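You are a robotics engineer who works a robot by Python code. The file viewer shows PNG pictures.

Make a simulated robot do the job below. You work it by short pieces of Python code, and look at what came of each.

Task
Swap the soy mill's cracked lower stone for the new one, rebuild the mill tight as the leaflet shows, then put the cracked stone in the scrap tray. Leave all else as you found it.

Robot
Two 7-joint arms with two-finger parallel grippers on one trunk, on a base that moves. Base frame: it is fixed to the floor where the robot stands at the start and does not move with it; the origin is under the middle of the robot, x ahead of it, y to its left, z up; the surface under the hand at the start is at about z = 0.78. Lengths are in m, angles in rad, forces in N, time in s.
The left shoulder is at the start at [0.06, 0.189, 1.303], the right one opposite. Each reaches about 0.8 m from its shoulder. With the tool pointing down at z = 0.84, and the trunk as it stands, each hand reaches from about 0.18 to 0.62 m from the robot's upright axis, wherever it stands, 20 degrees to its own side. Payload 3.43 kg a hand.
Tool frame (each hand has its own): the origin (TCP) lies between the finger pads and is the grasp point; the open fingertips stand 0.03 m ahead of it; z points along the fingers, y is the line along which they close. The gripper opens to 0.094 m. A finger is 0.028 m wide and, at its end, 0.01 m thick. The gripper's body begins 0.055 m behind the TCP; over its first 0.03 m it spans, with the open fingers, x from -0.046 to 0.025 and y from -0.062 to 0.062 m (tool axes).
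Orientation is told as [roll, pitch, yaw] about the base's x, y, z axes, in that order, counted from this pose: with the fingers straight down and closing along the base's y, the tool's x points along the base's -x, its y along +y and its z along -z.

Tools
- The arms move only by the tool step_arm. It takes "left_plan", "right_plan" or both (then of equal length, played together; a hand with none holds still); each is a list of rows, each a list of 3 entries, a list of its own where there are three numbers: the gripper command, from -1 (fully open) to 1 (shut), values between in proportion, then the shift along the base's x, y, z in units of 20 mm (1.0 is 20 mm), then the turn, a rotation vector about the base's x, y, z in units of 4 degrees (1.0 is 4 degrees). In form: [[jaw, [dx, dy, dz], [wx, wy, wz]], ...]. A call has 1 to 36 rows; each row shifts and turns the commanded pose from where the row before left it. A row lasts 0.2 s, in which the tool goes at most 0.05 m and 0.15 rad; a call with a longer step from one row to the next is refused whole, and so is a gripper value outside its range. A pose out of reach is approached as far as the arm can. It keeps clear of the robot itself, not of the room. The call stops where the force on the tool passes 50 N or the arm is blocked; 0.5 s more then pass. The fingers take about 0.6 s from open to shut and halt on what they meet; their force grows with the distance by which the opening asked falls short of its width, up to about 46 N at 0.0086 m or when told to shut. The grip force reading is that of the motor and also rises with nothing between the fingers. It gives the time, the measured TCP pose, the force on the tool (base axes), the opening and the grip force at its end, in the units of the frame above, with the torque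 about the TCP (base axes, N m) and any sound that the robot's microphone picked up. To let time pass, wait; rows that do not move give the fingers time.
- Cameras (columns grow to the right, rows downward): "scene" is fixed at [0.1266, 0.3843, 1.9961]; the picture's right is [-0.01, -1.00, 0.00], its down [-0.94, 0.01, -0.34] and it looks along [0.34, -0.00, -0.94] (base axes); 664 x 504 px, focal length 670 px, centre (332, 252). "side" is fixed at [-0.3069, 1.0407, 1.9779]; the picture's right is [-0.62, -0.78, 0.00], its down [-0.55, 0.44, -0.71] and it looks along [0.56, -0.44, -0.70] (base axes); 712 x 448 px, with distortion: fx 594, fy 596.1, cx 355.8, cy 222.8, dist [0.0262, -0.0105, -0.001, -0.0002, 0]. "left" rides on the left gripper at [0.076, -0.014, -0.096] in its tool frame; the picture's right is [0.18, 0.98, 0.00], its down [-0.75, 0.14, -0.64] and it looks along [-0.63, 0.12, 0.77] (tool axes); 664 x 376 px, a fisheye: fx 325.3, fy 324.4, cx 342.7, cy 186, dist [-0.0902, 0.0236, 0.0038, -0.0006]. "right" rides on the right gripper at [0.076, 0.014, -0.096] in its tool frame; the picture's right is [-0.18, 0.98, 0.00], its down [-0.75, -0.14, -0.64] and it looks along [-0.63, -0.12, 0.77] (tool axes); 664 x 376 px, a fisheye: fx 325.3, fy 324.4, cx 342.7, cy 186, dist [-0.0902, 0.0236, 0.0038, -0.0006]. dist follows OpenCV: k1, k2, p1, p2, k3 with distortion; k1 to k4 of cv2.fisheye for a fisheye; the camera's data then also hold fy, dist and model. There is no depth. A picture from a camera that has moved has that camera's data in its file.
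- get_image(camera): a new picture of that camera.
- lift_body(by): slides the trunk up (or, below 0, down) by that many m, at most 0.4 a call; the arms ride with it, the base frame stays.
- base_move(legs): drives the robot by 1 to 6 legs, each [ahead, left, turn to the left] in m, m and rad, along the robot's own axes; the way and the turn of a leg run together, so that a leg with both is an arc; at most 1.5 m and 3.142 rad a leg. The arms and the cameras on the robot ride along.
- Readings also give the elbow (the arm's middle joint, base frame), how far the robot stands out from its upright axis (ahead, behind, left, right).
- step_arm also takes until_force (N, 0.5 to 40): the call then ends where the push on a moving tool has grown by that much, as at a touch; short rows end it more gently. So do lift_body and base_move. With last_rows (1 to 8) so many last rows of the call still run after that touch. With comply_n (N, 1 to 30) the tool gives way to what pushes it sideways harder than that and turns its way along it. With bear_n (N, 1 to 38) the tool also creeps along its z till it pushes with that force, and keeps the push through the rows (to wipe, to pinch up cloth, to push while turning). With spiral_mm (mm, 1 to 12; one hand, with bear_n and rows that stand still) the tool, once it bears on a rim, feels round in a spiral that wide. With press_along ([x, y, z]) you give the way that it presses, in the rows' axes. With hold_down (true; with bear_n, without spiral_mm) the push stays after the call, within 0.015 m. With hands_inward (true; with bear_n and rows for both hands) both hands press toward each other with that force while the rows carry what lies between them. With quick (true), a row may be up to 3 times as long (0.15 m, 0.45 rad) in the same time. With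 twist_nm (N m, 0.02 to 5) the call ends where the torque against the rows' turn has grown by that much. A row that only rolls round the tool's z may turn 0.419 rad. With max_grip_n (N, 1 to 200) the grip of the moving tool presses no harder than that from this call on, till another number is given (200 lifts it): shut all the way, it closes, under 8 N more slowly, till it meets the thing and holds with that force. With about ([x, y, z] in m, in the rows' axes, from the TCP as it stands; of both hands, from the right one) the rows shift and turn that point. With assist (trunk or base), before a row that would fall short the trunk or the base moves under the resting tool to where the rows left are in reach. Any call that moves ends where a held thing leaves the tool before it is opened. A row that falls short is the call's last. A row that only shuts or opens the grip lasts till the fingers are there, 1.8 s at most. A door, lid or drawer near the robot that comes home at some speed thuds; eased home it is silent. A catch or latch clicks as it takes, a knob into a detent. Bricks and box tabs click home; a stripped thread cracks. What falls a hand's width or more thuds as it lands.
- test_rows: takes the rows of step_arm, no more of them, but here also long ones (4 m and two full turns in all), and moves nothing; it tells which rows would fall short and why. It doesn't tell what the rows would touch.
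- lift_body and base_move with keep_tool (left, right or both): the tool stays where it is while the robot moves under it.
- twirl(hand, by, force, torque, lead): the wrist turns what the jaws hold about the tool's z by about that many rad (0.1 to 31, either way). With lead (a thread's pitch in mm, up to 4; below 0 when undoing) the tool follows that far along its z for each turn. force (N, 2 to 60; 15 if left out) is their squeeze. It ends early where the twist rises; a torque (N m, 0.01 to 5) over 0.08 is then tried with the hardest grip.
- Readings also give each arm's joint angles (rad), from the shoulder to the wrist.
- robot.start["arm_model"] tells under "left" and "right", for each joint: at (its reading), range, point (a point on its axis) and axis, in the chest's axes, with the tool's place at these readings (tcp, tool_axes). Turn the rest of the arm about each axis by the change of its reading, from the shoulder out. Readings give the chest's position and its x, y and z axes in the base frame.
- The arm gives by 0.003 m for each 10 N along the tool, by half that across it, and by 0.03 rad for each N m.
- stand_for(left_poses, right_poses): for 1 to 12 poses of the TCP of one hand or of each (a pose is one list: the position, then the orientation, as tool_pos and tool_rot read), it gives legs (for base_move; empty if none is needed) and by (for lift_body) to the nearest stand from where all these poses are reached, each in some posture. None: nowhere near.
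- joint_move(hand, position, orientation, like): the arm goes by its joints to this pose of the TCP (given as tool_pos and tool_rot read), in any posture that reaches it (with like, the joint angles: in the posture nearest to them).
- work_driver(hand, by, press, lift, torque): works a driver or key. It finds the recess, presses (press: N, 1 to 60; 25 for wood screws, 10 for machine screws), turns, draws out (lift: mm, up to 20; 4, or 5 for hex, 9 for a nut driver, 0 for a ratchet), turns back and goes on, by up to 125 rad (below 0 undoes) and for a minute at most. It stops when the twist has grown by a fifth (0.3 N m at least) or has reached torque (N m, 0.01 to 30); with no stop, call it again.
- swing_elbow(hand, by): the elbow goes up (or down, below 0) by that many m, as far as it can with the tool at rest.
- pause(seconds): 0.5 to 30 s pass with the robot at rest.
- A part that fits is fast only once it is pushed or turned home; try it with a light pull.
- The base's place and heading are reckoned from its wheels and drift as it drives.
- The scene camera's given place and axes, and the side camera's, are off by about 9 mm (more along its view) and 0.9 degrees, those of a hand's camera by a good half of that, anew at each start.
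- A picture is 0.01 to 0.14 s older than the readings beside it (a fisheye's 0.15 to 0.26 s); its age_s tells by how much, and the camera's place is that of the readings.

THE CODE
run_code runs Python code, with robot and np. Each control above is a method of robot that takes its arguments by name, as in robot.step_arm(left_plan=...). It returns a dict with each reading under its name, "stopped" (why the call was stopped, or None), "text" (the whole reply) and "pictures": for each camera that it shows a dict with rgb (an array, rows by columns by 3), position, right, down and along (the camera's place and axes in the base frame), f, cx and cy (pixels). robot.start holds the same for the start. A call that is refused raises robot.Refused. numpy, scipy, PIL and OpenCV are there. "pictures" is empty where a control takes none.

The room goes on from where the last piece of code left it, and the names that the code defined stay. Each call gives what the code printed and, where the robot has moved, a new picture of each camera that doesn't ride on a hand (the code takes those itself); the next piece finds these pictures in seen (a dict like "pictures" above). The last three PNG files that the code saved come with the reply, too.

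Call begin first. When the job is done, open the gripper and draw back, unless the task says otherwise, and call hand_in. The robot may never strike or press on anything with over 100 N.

Request:
begin()

```text
The code runs in /workdir/runs/start0.
time: 0.0
left_tool_pos: [0.1731, 0.529, 1.1552]
left_tool_rot: [-0.003, 0.0, 0.0]
left_force: [0.9, 0.4, -0.3]
left_moment: [-0.01, 0.06, 0.0]
left_grip_width: 0.0937
left_grip_force: 0.0
left_joint angles: [1.25, 0.288, 0.367, 1.857, 0.0, 0.628, -1.25]
left_elbow: [0.1177, 0.3511, 1.5579]
right_tool_pos: [0.2846, 0.0282, 1.1278]
right_tool_rot: [-0.001, -0.001, 0.002]
right_force: [-0.6, -0.4, 0.1]
right_moment: [-0.02, 0.0, -0.01]
right_grip_width: 0.0941
right_grip_force: 0.0
right_joint angles: [-0.768, 0.267, 0.372, 2.059, 0.002, 0.443, 0.766]
right_elbow: [0.1791, -0.074, 1.5624]
trunk travel left (down, up): [-0.875, 0.115]
robot x, y, heading: [0.0024, 0.003, 0.004]
stands out: [0.339, 0.23, 0.591, 0.28]
chest position: [0.001, 0.002, 1.3042]
chest axes: [[1.0, 0.0, -0.0005], [0.0, 1.0, -0.0016], [0.0005, 0.0016, 1.0]]
at 0 s; pictures: scene, side
```

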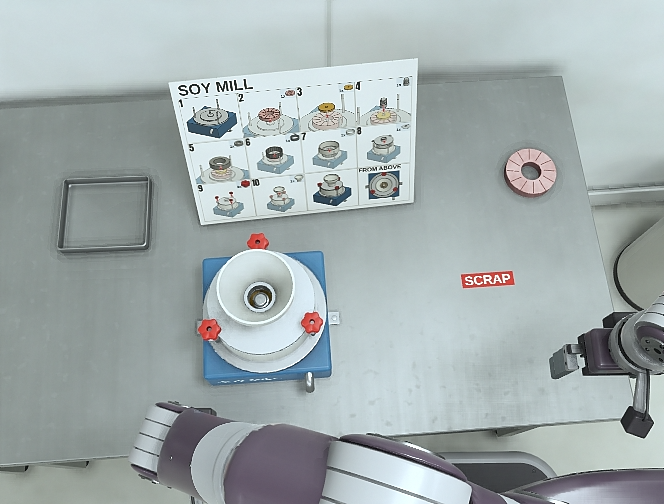

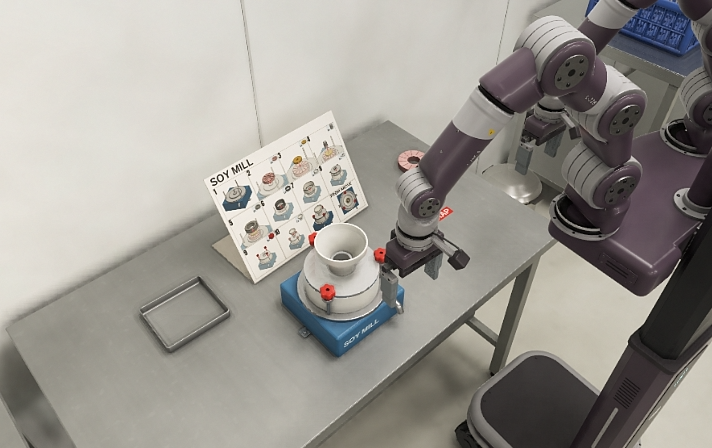

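```python
from PIL import Image
import cv2, json
print(robot.start.keys())
print(robot.start['text'] if 'text' in robot.start else '')
def save(img,name,scale=1,box=None):
    im=Image.fromarray(np.asarray(img).astype(np.uint8))
    if box: im=im.crop(box)
    if scale!=1: im=im.resize((int(im.width*scale),int(im.height*scale)),Image.LANCZOS)
    im.save(name)
P=robot.start['pictures']
for k in P: print(k,{a:b for a,b in P[k].items() if a!='rgb'})
save(P['scene']['rgb'],'a.png',4,(160,50,430,235))
r=robot.get_image(camera='left'); print(r['text']); L=r['pictures']['left']; save(L['rgb'],'l.png',1.5)
r=robot.get_image(camera='right'); R=r['pictures']['right']; save(R['rgb'],'r.png',1.5)
print({a:b for a,b in L.items() if a!='rgb'})
print(robot.start['arm_model'])
```

```text
dict_keys(['stopped', 'text', 'time', 'left_tool_pos', 'left_tool_rot', 'left_force', 'left_moment', 'left_grip_width', 'left_grip_force', 'left_joint angles', 'left_elbow', 'right_tool_pos', 'right_tool_rot', 'right_force', 'right_moment', 'right_grip_width', 'right_grip_force', 'right_joint angles', 'right_elbow', 'trunk travel left (down, up)', 'robot x, y, heading', 'stands out', 'chest position', 'chest axes', 'pictures', 'arm_model'])
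time: 0.0
left_tool_pos: [0.1731, 0.529, 1.1552]
left_tool_rot: [-0.003, 0.0, 0.0]
left_force: [0.9, 0.4, -0.3]
left_moment: [-0.01, 0.06, 0.0]
left_grip_width: 0.0937
left_grip_force: 0.0
left_joint angles: [1.25, 0.288, 0.367, 1.857, 0.0, 0.628, -1.25]
left_elbow: [0.1177, 0.3511, 1.5579]
right_tool_pos: [0.2846, 0.0282, 1.1278]
right_tool_rot: [-0.001, -0.001, 0.002]
right_force: [-0.6, -0.4, 0.1]
right_moment: [-0.02, 0.0, -0.01]
right_grip_width: 0.0941
right_grip_force: 0.0
right_joint angles: [-0.768, 0.267, 0.372, 2.059, 0.002, 0.443, 0.766]
right_elbow: [0.1791, -0.074, 1.5624]
trunk travel left (down, up): [-0.875, 0.115]
robot x, y, heading: [0.0024, 0.003, 0.004]
stands out: [0.339, 0.23, 0.591, 0.28]
chest position: [0.001, 0.002, 1.3042]
chest axes: [[1.0, 0.0, -0.0005], [0.0, 1.0, -0.0016], [0.0005, 0.0016, 1.0]]
scene {'position': array([0.1266, 0.3843, 1.9961]), 'right': array([-0.0131, -0.9999,  0.    ]), 'down': array([-0.9399,  0.0124, -0.3413]), 'along': array([ 0.3413, -0.0045, -0.9399]), 'f': 669.6, 'cx': 332.0, 'cy': 252.0, 'age_s': 0.107}
right {'position': array([0.2086, 0.0441, 1.2231]), 'right': array([0.1845, 0.9828, 0.0012]), 'down': array([ 0.7534, -0.1422,  0.6421]), 'along': array([ 0.6311, -0.1174, -0.7667]), 'f': 325.3, 'cx': 342.7, 'cy': 186.0, 'fy': 324.4, 'dist': array([-0.0902,  0.0236,  0.0038, -0.0006]), 'model': 'fisheye', 'age_s': 0.205}
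left {'position': array([0.098 , 0.5146, 1.2513]), 'right': array([-0.1837,  0.983 , -0.0014]), 'down': array([0.7541, 0.1418, 0.6413]), 'along': array([ 0.6305,  0.1167, -0.7673]), 'f': 325.3, 'cx': 342.7, 'cy': 186.0, 'fy': 324.4, 'dist': array([-0.0902,  0.0236,  0.0038, -0.0006]), 'model': 'fisheye', 'age_s': 0.168}
side {'position': array([-0.3069,  1.0407,  1.9779]), 'right': array([-0.6216, -0.7833,  0.    ]), 'down': array([-0.5511,  0.4373, -0.7106]), 'along': array([ 0.5567, -0.4417, -0.7036]), 'f': 594.0, 'cx': 355.8, 'cy': 222.8, 'fy': 596.1, 'dist': array([ 0.0262, -0.0105, -0.001 , -0.0002,  0.    ]), 'model': 'radial', 'age_s': 0.081}
taken
{'position': array([0.098 , 0.5146, 1.2513]), 'right': array([-0.1837,  0.983 , -0.0014]), 'down': array([0.7541, 0.1418, 0.6413]), 'along': array([ 0.6305,  0.1167, -0.7673]), 'f': 325.3, 'cx': 342.7, 'cy': 186.0, 'fy': 324.4, 'dist': array([-0.0902,  0.0236,  0.0038, -0.0006]), 'model': 'fisheye', 'age_s': 0.168}
{'left': {'at': [1.24931, 0.28815, 0.36634, 1.85738, -0.00035, 0.62902, -1.24896], 'range': [[-2.25147, 2.25147], [-0.31416, 2.70526], [-0.45379, 1.65806], [0.03491, 2.56563], [-2.86234, 2.86234], [-2.00713, 0.95993], [-3.00197, 3.00197]], 'point': [[0.0594, 0.1869, -0.0993], [0.0594, 0.1868, 0.0007], [0.0736, 0.2293, 0.153], [0.1127, 0.347, 0.2581], [0.1377, 0.422, 0.2086], [0.172, 0.525, 0.0602], [0.1721, 0.5251, -0.0098]], 'axis': [[-0.0005, -0.0016, 1.0], [-0.9487, 0.316, 0.0], [-0.9487, 0.316, 0.0], [-0.9487, 0.316, 0.0], [-0.1865, -0.5599, 0.8073], [-0.9486, 0.3163, 0.0003], [-0.0005, -0.0023, 1.0]], 'slides': [False, False, False, False, False, False, False], 'tcp': [0.1721, 0.5254, -0.1448], 'tool_axes': [[-1.0, 0.0, -0.0005], [0.0, 1.0, 0.0023], [0.0005, 0.0023, -1.0]]}, 'right': {'at': [-0.76777, 0.26669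, 0.37176, 2.06036, 0.00087, 0.44262, 0.76672], 'range': [[-2.25147, 2.25147], [-0.31416, 2.70526], [-0.45379, 1.65806], [0.03491, 2.56563], [-2.86234, 2.86234], [-2.00713, 0.95993], [-3.00197, 3.00197]], 'point': [[0.0594, -0.1907, -0.0999], [0.0594, -0.1909, 0.0001], [0.0894, -0.1621, 0.1533], [0.1775, -0.0772, 0.2603], [0.2267, -0.0296, 0.1971], [0.2835, 0.0254, 0.031], [0.2835, 0.0256, -0.039]], 'axis': [[0.0005, 0.0016, -1.0], [-0.6945, 0.7195, 0.0008], [-0.6945, 0.7195, 0.0008], [-0.6945, 0.7195, 0.0008], [0.3088, 0.2991, -0.9029], [-0.6939, 0.7201, 0.0012], [0.0004, 0.0021, -1.0]], 'slides': [False, False, False, False, False, False, False], 'tcp': [0.2836, 0.0259, -0.174], 'tool_axes': [[-1.0, -0.0001, -0.0004], [-0.0001, 1.0, 0.0021], [0.0004, 0.0021, -1.0]]}}
at 0 s; pictures: a.png, l.png, r.png
```

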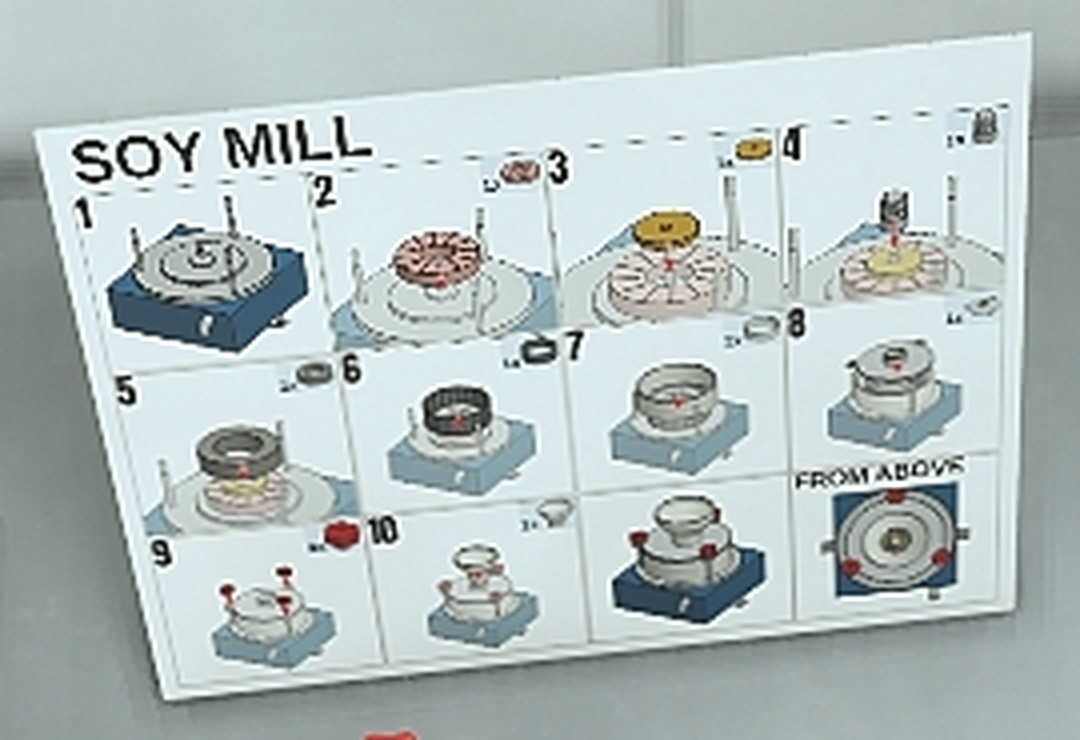

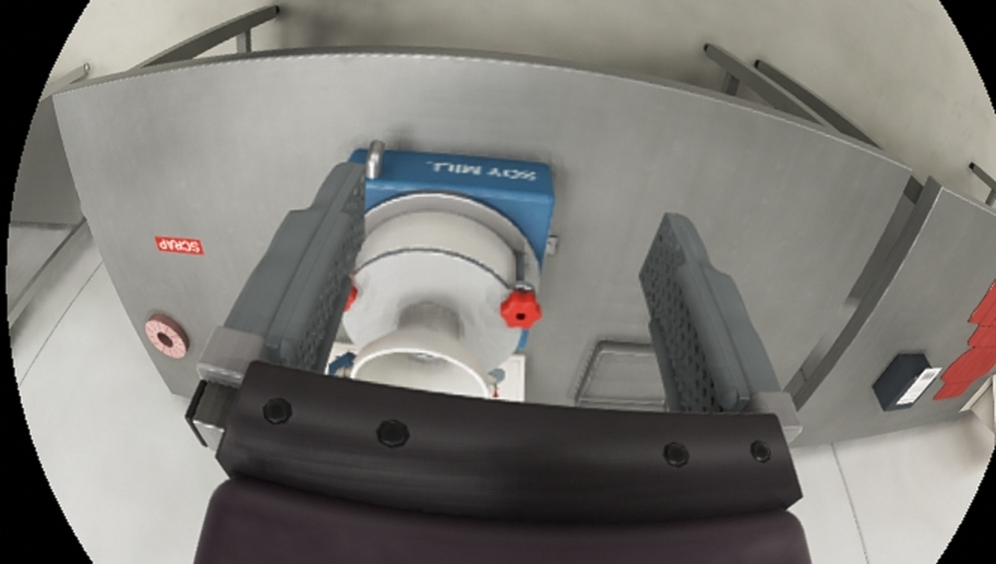

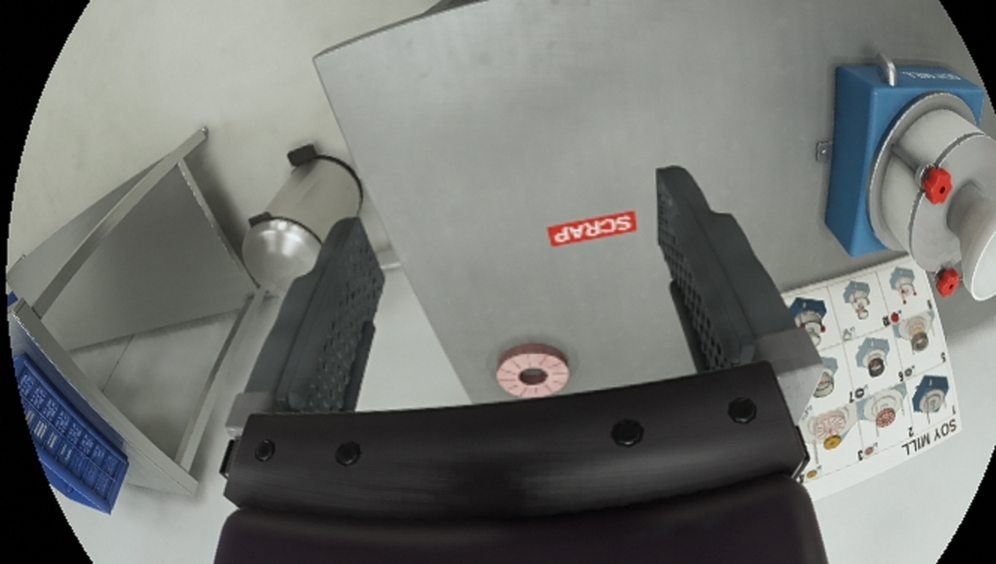

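```python
from scipy.spatial.transform import Rotation as Rot
import time
def ray(C,u,v):
    fx=C['f'];fy=C.get('fy',fx)
    K=np.array([[fx,0,C['cx']],[0,fy,C['cy']],[0,0,1.]])
    m=C.get('model')
    pt=np.array([[[u,v]]],float)
    if m=='fisheye':
        x=(u-C['cx'])/fx;y=(v-C['cy'])/fy; rd=np.hypot(x,y); k=C['dist']; th=rd
        for _ in range(30):
            f=th*(1+k[0]*th**2+k[1]*th**4+k[2]*th**6+k[3]*th**8)-rd
            th-=f/(1+3*k[0]*th**2+5*k[1]*th**4+7*k[2]*th**6+9*k[3]*th**8)
        d=np.array([np.sin(th)*x/max(rd,1e-9),np.sin(th)*y/max(rd,1e-9),np.cos(th)])
    elif m=='radial':
        x,y=cv2.undistortPoints(pt,K,np.array(C['dist']))[0,0]; d=np.array([x,y,1.])
    else: d=np.array([(u-C['cx'])/fx,(v-C['cy'])/fy,1.])
    d=d[0]*C['right']+d[1]*C['down']+d[2]*C['along']
    return d/np.linalg.norm(d)
def onz(C,u,v,z):
    d=ray(C,u,v);p=np.array(C['position']);return p+d*(z-p[2])/d[2]
def proj(C,X):
    X=np.atleast_2d(np.array(X,float))-C['position']
    x=X@C['right'];y=X@C['down'];z=X@C['along']
    fx=C['f'];fy=C.get('fy',fx);m=C.get('model')
    if m=='fisheye':
        r=np.hypot(x,y);th=np.arctan2(r,z);k=C['dist']
        rd=th*(1+k[0]*th**2+k[1]*th**4+k[2]*th**6+k[3]*th**8)
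        a=rd*x/np.maximum(r,1e-12);b=rd*y/np.maximum(r,1e-12)
    elif m=='radial':
        k=C['dist'];a=x/z;b=y/z;r2=a*a+b*b;s=1+k[0]*r2+k[1]*r2**2+k[4]*r2**3
        a,b=a*s+2*k[2]*a*b+k[3]*(r2+2*a*a),b*s+k[2]*(r2+2*b*b)+2*k[3]*a*b
    else: a=x/z;b=y/z
    return np.stack([fx*a+C['cx'],fy*b+C['cy']],-1)
def tri(obs):
    A=np.zeros((3,3));b=np.zeros(3)
    for C,u,v in obs:
        d=ray(C,u,v);M=np.eye(3)-np.outer(d,d);A+=M;b+=M@C['position']
    X=np.linalg.solve(A,b)
    return X,[np.round(proj(C,X)[0]-[u,v],1) for C,u,v in obs]
np.set_printoptions(precision=4,suppress=True,linewidth=160)
S=P['scene'];D=P['side']
for n,(u,v) in dict(stone=(531,171),scrap=(488,279),tray=(105,213),trayc1=(63,179),trayc2=(152,177),trayc3=(147,249),trayc4=(57,251),leafL=(201,225),leafR=(415,203),tabFR=(562,77),tabNR=(627,418),tabNL=(0,466),tabFL=(0,103),brR=(335,318),brL=(197,325)).items():
    print(n,onz(S,u,v,0.78))
print('knobR',tri([(S,312,322),(D,380,255)]))
print('knobL',tri([(S,209,329),(D,327,291)]))
print('knobF',tri([(S,258,241),(D,314,238)]))
print('hopper',tri([(S,255,286),(D,341,243)]))
print('leafTL',tri([(S,169,83),(D,204,180)]))
print('leafTR',tri([(S,418,58),(D,331,111)]))
print('leafBL',tri([(S,201,225),(D,254,284)]))
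print('stone',tri([(S,531,169),(D,411,158)]))
save(S['rgb'],'a.png',5,(180,220,360,400))
save(D['rgb'],'b.png',5,(260,200,430,370))
```

```text
stone [ 0.7371 -0.026   0.78  ]
scrap [0.5096 0.0821 0.78  ]
tray [0.656  0.8255 0.78  ]
trayc1 [0.7315 0.9176 0.78  ]
trayc2 [0.7337 0.7389 0.78  ]
trayc3 [0.5791 0.7364 0.78  ]
trayc4 [0.5772 0.9101 0.78  ]
leafL [0.6279 0.6346 0.78  ]
leafR [0.6695 0.2124 0.78  ]
tabFR [ 0.9592 -0.1177  0.78  ]
tabNR [ 0.2483 -0.1403  0.78  ]
tabNL [0.1816 0.9584 0.78  ]
tabFL [0.9106 1.0719 0.78  ]
brR [0.4371 0.3746 0.78  ]
brL [0.4271 0.6313 0.78  ]
knobR (array([0.39  , 0.4138, 0.9451]), [array([-0.5, -0.7]), array([0.5, 0.2])])
knobL (array([0.3786, 0.5774, 0.9502]), [array([-0.1, -0.2]), array([0.1, 0.1])])
knobF (array([0.53  , 0.5038, 0.9464]), [array([-0.3, -0.6]), array([0.4, 0.2])])
hopper (array([0.4304, 0.4986, 1.0092]), [array([0.2, 0.2]), array([-0.2, -0.1])])
leafTL (array([0.7777, 0.6482, 1.0401]), [array([0.1, 0.1]), array([-0.1, -0. ])])
leafTR (array([0.8272, 0.2283, 1.0339]), [array([-0.1, -0.3]), array([0.1, 0.1])])
leafBL (array([0.6286, 0.635 , 0.7795]), [array([-0.1, -0.3]), array([0.2, 0.1])])
stone (array([ 0.7358, -0.0161,  0.8023]), [array([-1.7, -2.5]), array([1.8, 0.7])])
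at 0 s; pictures: a.png, b.png
```

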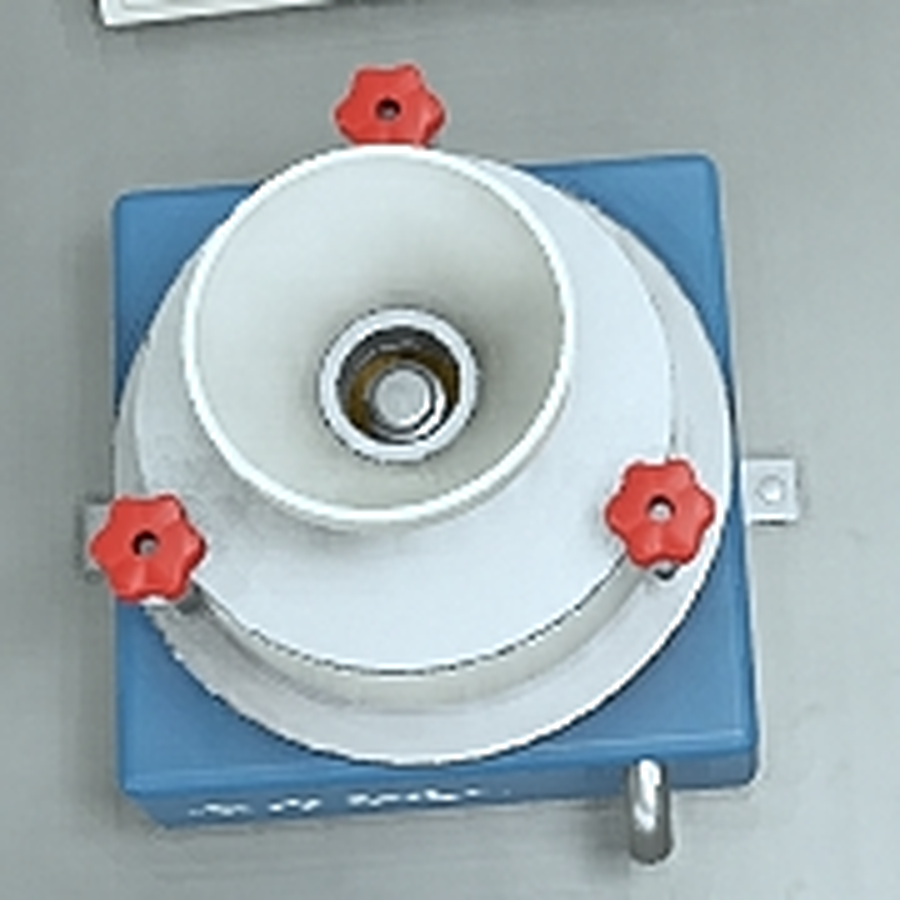

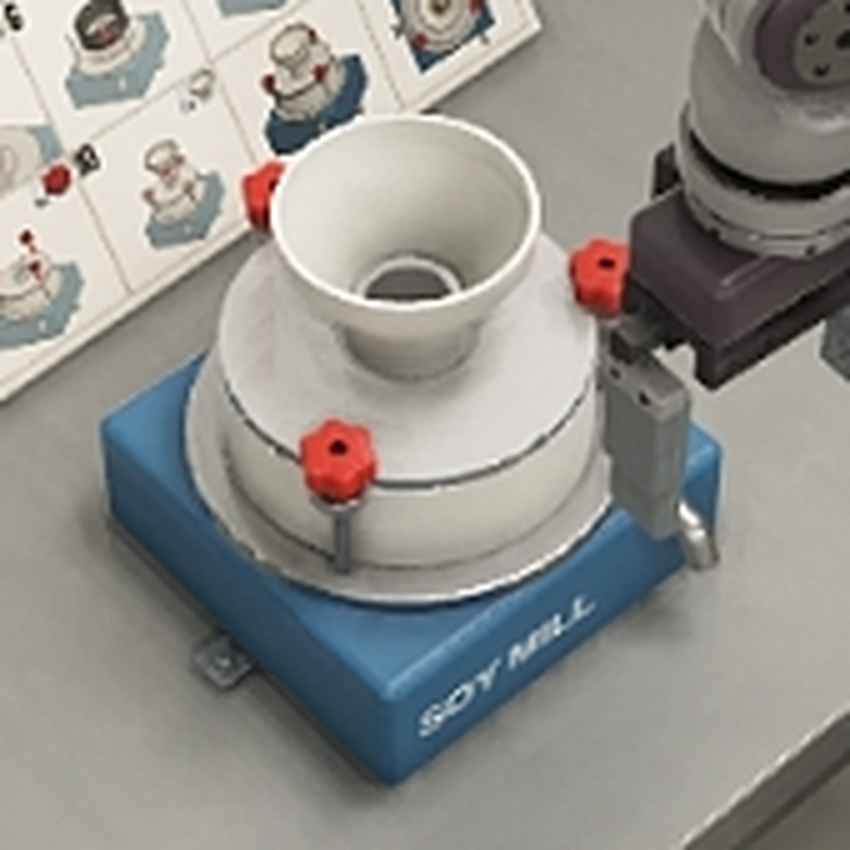

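```python
print('leg foot',onz(D,497,372,0.0), onz(D,492,365,0.0))
print('leg top',onz(D,532,268,0.72))
print('base front',onz(S,490,452,0.2),onz(S,490,452,0.25),onz(D,470,410,0.2),onz(D,540,353,0.2))
save(D['rgb'],'a.png',3,(380,200,712,448))
R0=np.diag([-1.,1,-1])
def Rof(rpy): return Rot.from_euler('xyz',rpy).as_matrix()@R0
def rpyof(R): return Rot.from_matrix(R@R0.T).as_euler('xyz')
ST={'r':robot.start}
JAW={'left':-1.,'right':-1.}
def upd(r):
    if 'left_tool_pos' in r: ST['r']=r
    return r
def pos(h): return np.array(ST['r'][h+'_tool_pos'])
def rot(h): return Rof(ST['r'][h+'_tool_rot'])
def jw(w): return float(np.clip(1-2*w/0.094,-1,1))
def brief(h,r=None):
    r=r or ST['r']
    extra=[l for l in r['text'].split('\n') if not l.startswith(('time','left_','right_','trunk travel','robot x','stands out','chest '))]
    print(f"{h} t={r['time']} p={np.array(r[h+'_tool_pos'])} rpy={np.array(r[h+'_tool_rot'])} F={r[h+'_force']} M={r[h+'_moment']} w={r[h+'_grip_width']} g={r[h+'_grip_force']} stop={r['stopped']}",' | '.join(extra))
def rows_for(dp,dw,jaw,step=0.03,astep=0.12,n=None):
    n=n or max(1,int(np.ceil(max(np.linalg.norm(dp)/step,np.linalg.norm(dw)/astep))))
    return [[jaw,list(map(float,np.array(dp)/n/0.02)),list(map(float,np.array(dw)/n/np.radians(4)))] for _ in range(n)]
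def rel(h,dp=(0,0,0),dw=(0,0,0),jaw=None,step=0.03,astep=0.12,still=0,n=None,quiet=False,**kw):
    if jaw is not None: JAW[h]=jaw
    rows=rows_for(dp,dw,JAW[h],step,astep,n)+[[JAW[h],[0,0,0],[0,0,0]]]*still
    for i in range(0,len(rows),36):
        r=upd(robot.step_arm(**{h+'_plan':rows[i:i+36]},**kw))
        if r['stopped']: break
    if not quiet or r['stopped']: brief(h)
    return r
def go(h,p=None,rpy=None,**kw):
    dp=np.zeros(3) if p is None else np.array(p)-pos(h)
    dw=np.zeros(3) if rpy is None else Rot.from_matrix(Rof(rpy)@rot(h).T).as_rotvec()
    return rel(h,dp,dw,**kw)
def test(h,p,rpy):
    dp=np.array(p)-pos(h);dw=Rot.from_matrix(Rof(rpy)@rot(h).T).as_rotvec()
    r=robot.test_rows(**{h+'_plan':rows_for(dp,dw,JAW[h],n=6)});print(r['text']);return r
IM={}
def pic(cam,name=None,scale=1.5,box=None,flip=False):
    C=robot.get_image(camera=cam)['pictures'][cam]
    if cam in('left','right'):
        C['tp']=pos(cam);C['tR']=rot(cam);C['hand']=cam
    if name:
        IM[name]=C
        save(C['rgb'][::-1,::-1] if flip else C['rgb'],name+'.png',scale,box)
    return C
print(robot.stand_for(right_poses=[[0.735,-0.018,0.80,0,0,0],[0.735,-0.018,0.9,0,0,0]])['text'])
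```

```text
leg foot [ 0.3028 -0.1226  0.    ] [ 0.3349 -0.1304  0.    ]
leg top [ 0.2427 -0.0229  0.72  ]
base front [ 0.2257 -0.0238  0.2   ] [ 0.2229 -0.0125  0.25  ] [0.2014 0.1676 0.2   ] [ 0.1993 -0.1783  0.2   ]
legs: [[0.075, 0.075, 0.0], [0.0, 0.0, 1.047]]
by: -0.2
at 0 s; pictures: scene, side, a.png
```

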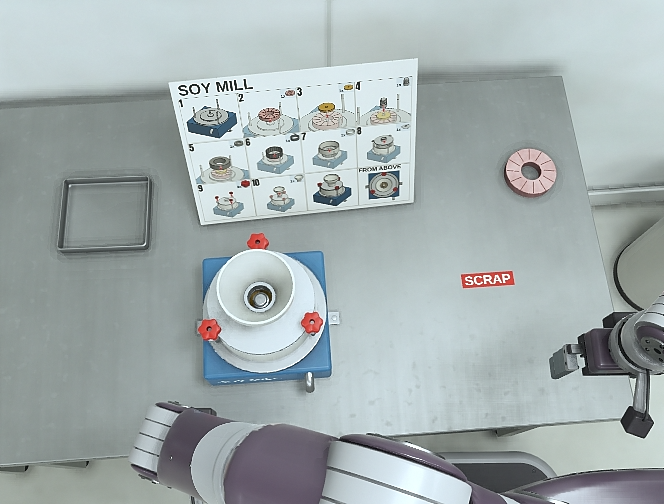

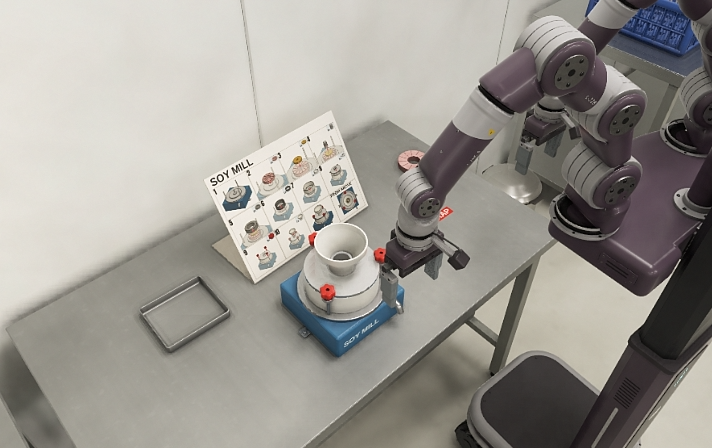

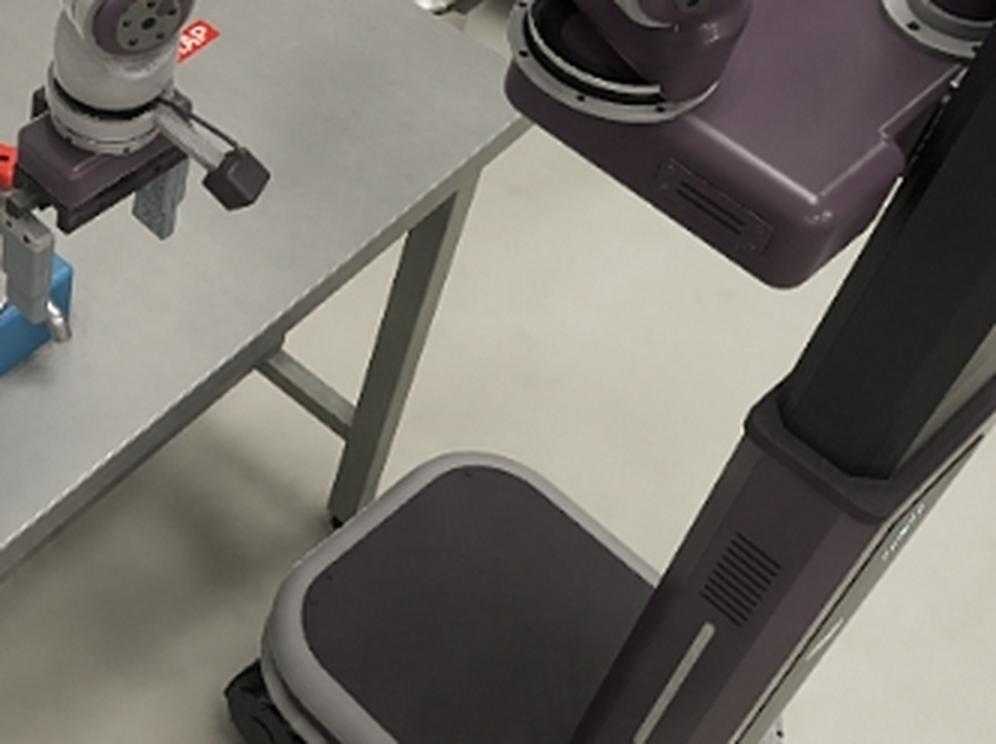

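```python
r=upd(robot.base_move(legs=[[0,0.27,0],[0.18,0,0]]));print(r['text'])
```

```text
time: 5.2
left_tool_pos: [0.3362, 0.7917, 1.1552]
left_tool_rot: [-0.002, 0.001, 0.004]
left_force: [-0.5, 0.3, 1.6]
left_moment: [0.0, 0.01, 0.01]
left_grip_width: 0.0937
left_grip_force: 0.1
left_joint angles: [1.25, 0.288, 0.367, 1.857, 0.0, 0.632, -1.248]
left_elbow: [0.275, 0.6133, 1.5566]
right_tool_pos: [0.449, 0.2925, 1.1278]
right_tool_rot: [-0.002, 0.003, 0.003]
right_force: [-0.4, 0.0, -0.6]
right_moment: [-0.01, -0.01, -0.02]
right_grip_width: 0.0941
right_grip_force: 0.0
right_joint angles: [-0.768, 0.267, 0.372, 2.059, 0.0, 0.443, 0.768]
right_elbow: [0.3448, 0.1897, 1.5661]
trunk travel left (down, up): [-0.875, 0.115]
robot x, y, heading: [0.1665, 0.2616, 0.004]
stands out: [0.341, 0.25, 0.591, 0.28]
chest position: [0.1658, 0.2638, 1.3033]
chest axes: [[1.0, 0.0036, -0.0017], [-0.0036, 1.0, -0.0016], [0.0017, 0.0016, 1.0]]
stops so far: 1
stopped in leg 2: the robot was blocked (base on something outside, ahead, 0.22 m up); the commanded pose is now the measured one
at 5 s; pictures: scene, side
```

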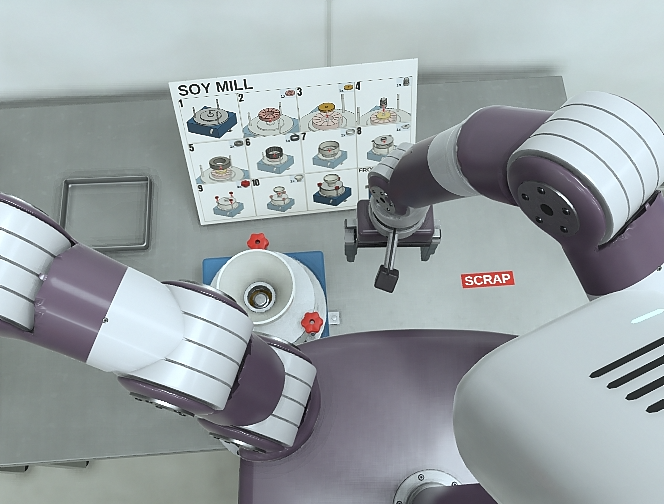

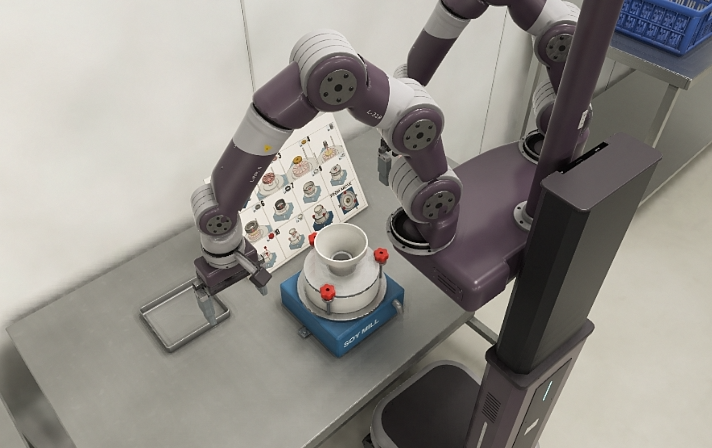

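```python
go('right',[0.60,0.02,1.0],[0,0,0]);
test('left',[0.62,0.52,1.12],[0,-0.4,0])
go('left',[0.62,0.52,1.15],[0,-0.4,0]);
pic('left','l1',2,flip=True); pic('right','r1',2);
```

```text
right t=8.8 p=[0.6006 0.0187 1.0024] rpy=[-0.002  0.003  0.003] F=[-0.2, 0.1, 0.4] M=[-0.01, -0.01, 0.01] w=0.0941 g=0.0 stop=None right joints allow a turn about the tool's z of: [3.142, -2.793] | stops so far: 1
every row is in reach
left t=12.1 p=[0.6193 0.5182 1.1508] rpy=[ 0.003 -0.396 -0.001] F=[-0.2, 0.4, 0.2] M=[0.03, 0.0, 0.0] w=0.0937 g=0.0 stop=None left joints allow a turn about the tool's z of: [2.618, -4.363] | stops so far: 1
at 12 s; pictures: scene, side, l1.png, r1.png
```

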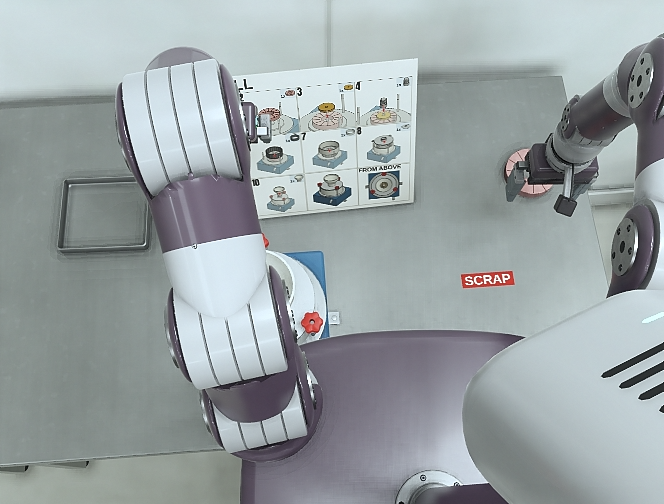

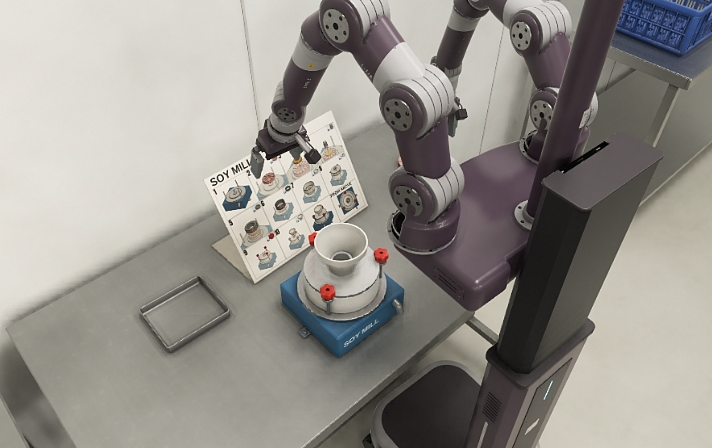

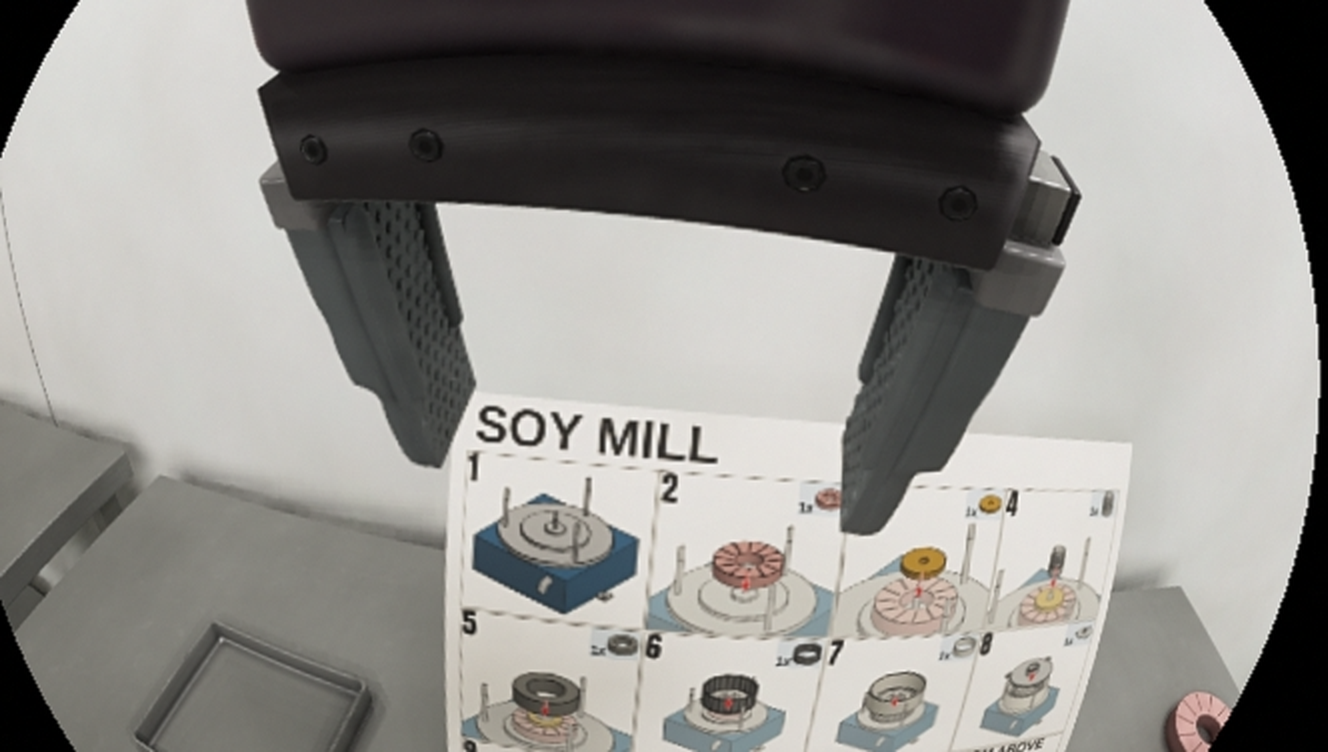

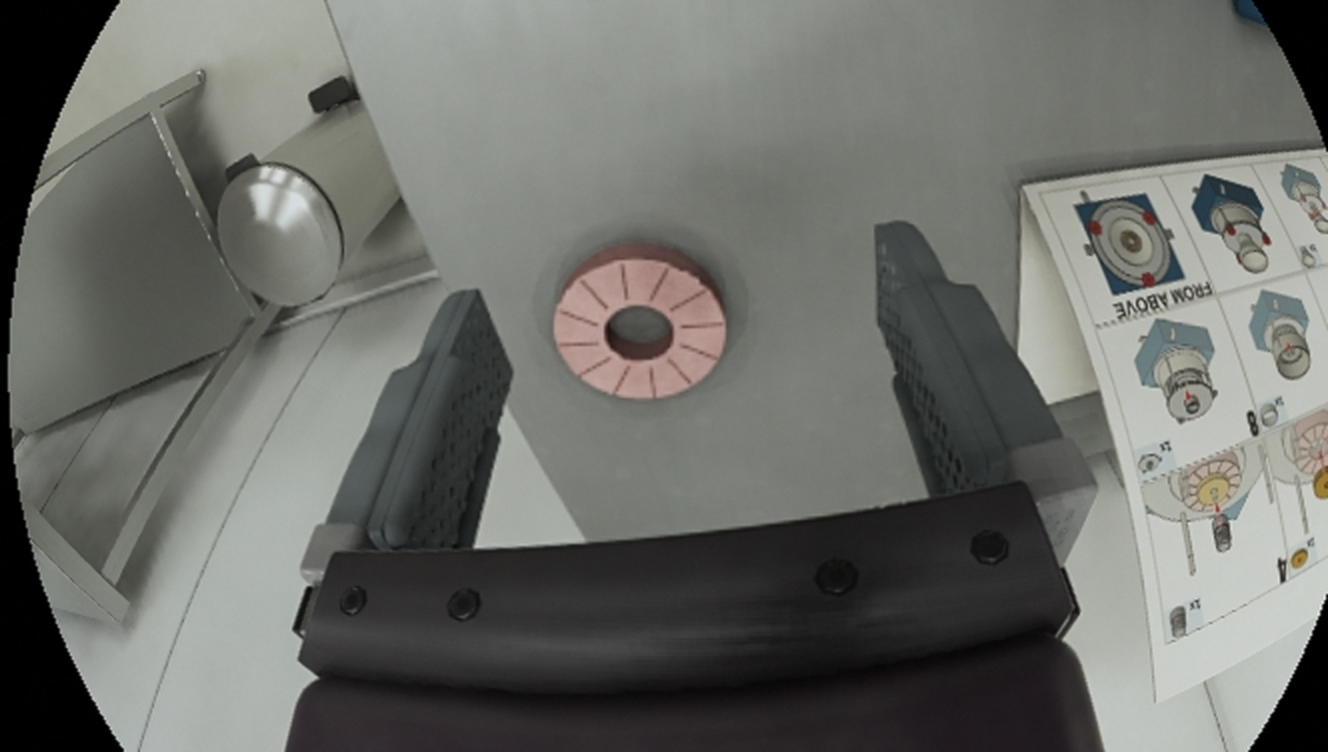

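```python
BL=np.array([0.6286,0.635,0.7795]);BR=np.array([0.6695,0.2124,0.78]);TL=np.array([0.7777,0.6482,1.0401])
def rect(C,o,ex,ey,w,h,ppm=3000):
    a,b=np.meshgrid(np.arange(int(w*ppm))/ppm,np.arange(int(h*ppm))/ppm)
    X=o+a[...,None]*ex+b[...,None]*ey
    uv=proj(C,X.reshape(-1,3)).reshape(a.shape+(2,)).astype(np.float32)
    return cv2.remap(np.ascontiguousarray(C['rgb']),uv[...,0],uv[...,1],cv2.INTER_CUBIC)
ex=(BR-BL)/np.linalg.norm(BR-BL);ey=(BL-TL)/np.linalg.norm(BL-TL)
go('left',[0.685,0.52,1.04],[0,-0.1,0]);
C=pic('left');IM['lf1']=C;save(rect(C,TL,ex,ey,0.3,0.3,3500),'a.png')
go('left',[0.70,0.36,1.04],[0,-0.1,0]);
C=pic('left');IM['lf2']=C;save(rect(C,TL+ex*0.13,ex,ey,0.3,0.3,3500),'b.png')
```

```text
left t=14.3 p=[0.6853 0.5205 1.0412] rpy=[ 0.001 -0.107 -0.002] F=[0.7, -0.5, 0.4] M=[-0.02, -0.02, 0.01] w=0.0937 g=0.1 stop=None left joints allow a turn about the tool's z of: [2.793, -3.142] | stops so far: 1
left t=16.6 p=[0.6995 0.3606 1.0395] rpy=[-0.004 -0.096 -0.001] F=[0.0, 0.0, 0.4] M=[-0.01, 0.01, 0.0] w=0.0937 g=0.1 stop=None left joints allow a turn about the tool's z of: [3.142, -2.793] | stops so far: 1
at 17 s; pictures: scene, side, a.png, b.png
```

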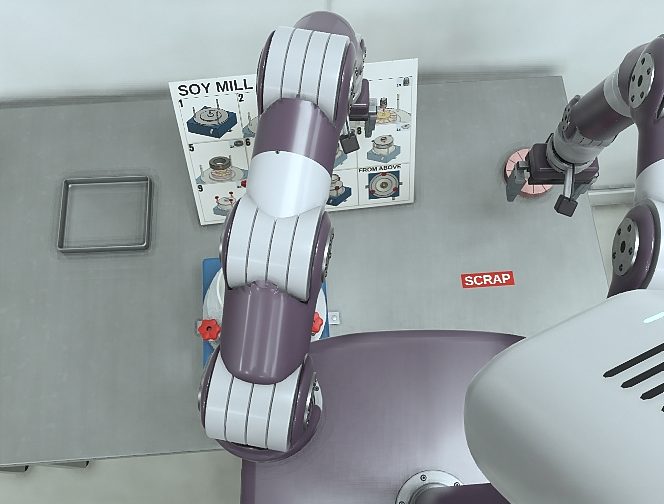

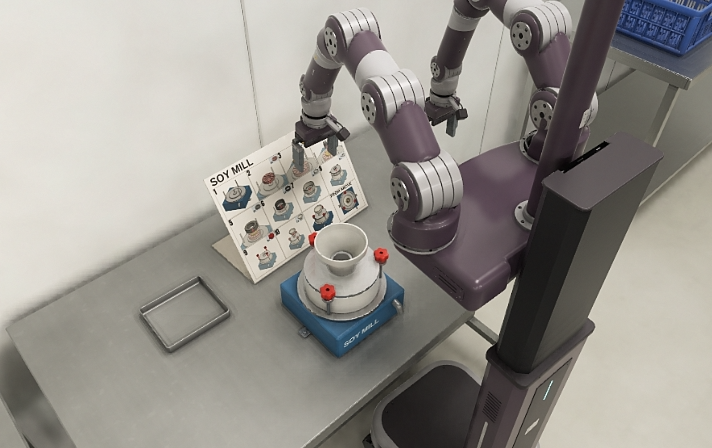

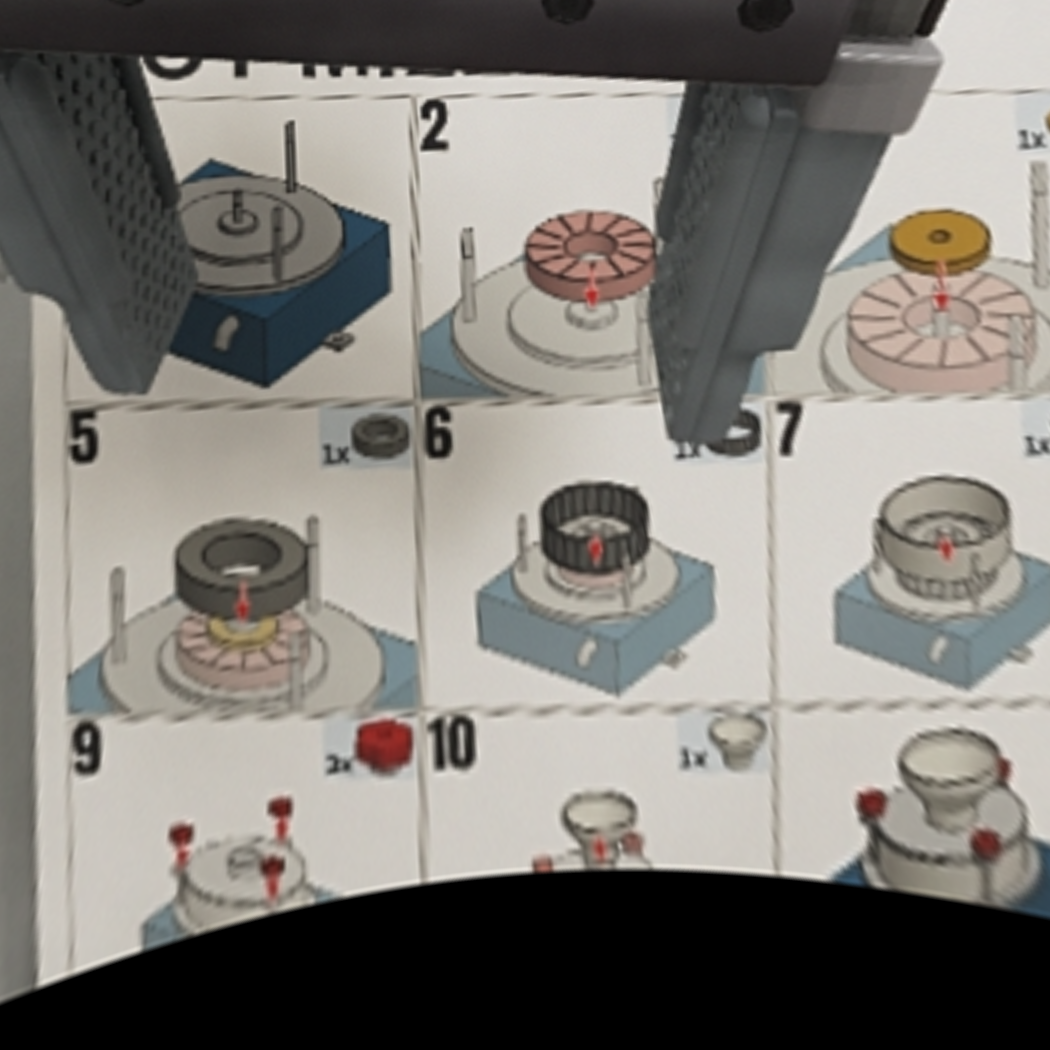

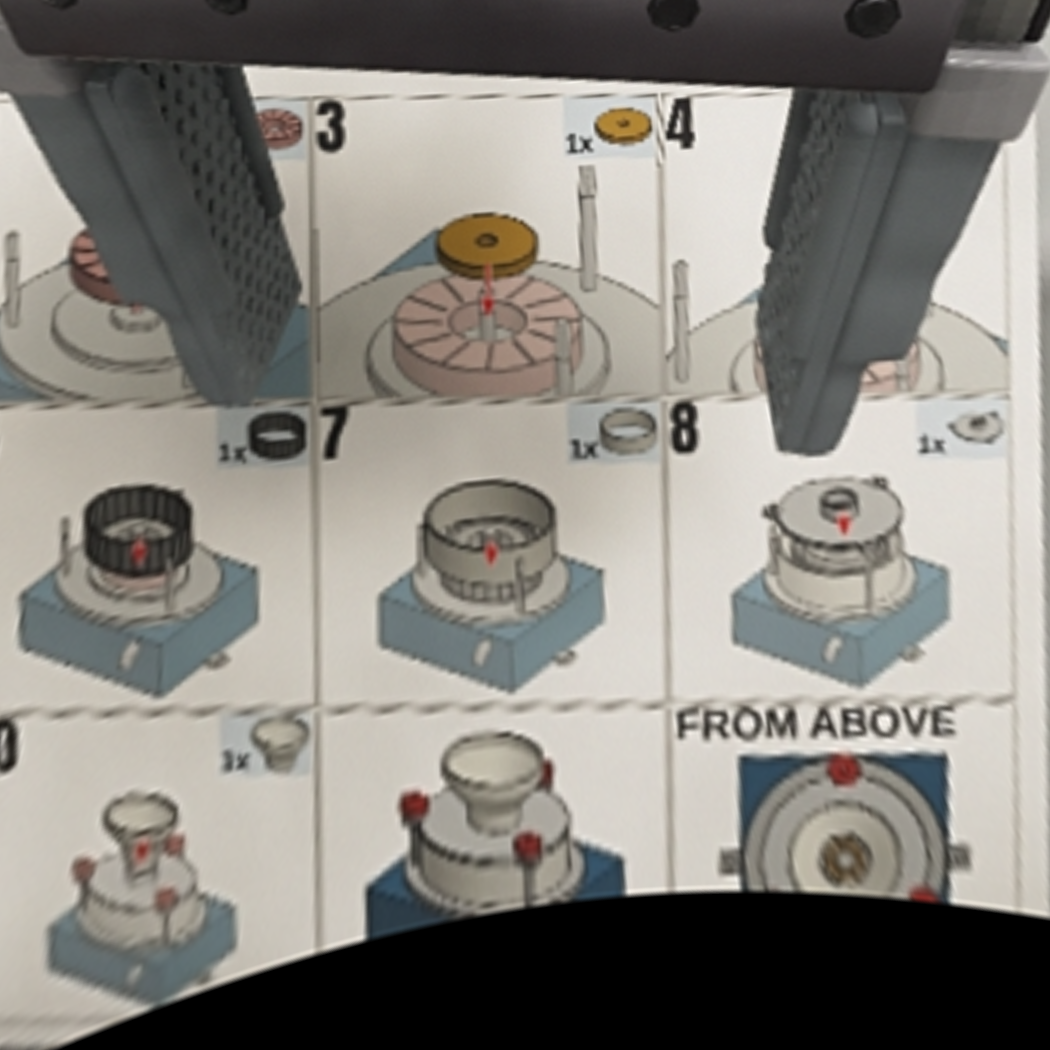

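```python
go('left',[0.70,0.30,1.04],[0,-0.1,0]);
C=pic('left');IM['lf3']=C;save(rect(C,TL+ex*0.22,ex,ey,0.21,0.21,5000),'a.png')
go('left',[0.55,0.55,1.15],[0,0,0]);
go('right',[0.70,-0.01,0.90],[0,0,0]);
pic('right','r2',2);
```

```text
left t=17.8 p=[0.6977 0.3004 1.0394] rpy=[ 0.001 -0.102  0.003] F=[0.3, 0.9, -0.3] M=[0.01, 0.01, 0.02] w=0.0937 g=0.1 stop=None left joints allow a turn about the tool's z of: [3.316, -2.618] | stops so far: 1
left t=20.5 p=[0.5509 0.5495 1.1513] rpy=[ 0.    -0.002  0.001] F=[-0.3, -0.5, 0.0] M=[0.01, 0.01, -0.01] w=0.0937 g=0.0 stop=None left joints allow a turn about the tool's z of: [2.618, -3.316] | stops so far: 1
right t=22.0 p=[ 0.6988 -0.0114  0.9005] rpy=[ 0.003 -0.002 -0.002] F=[-0.2, -0.5, -0.2] M=[-0.03, 0.0, -0.04] w=0.0941 g=0.0 stop=None right joints allow a turn about the tool's z of: [3.142, -2.793] | stops so far: 1
at 22 s; pictures: scene, side, a.png, r2.png
```

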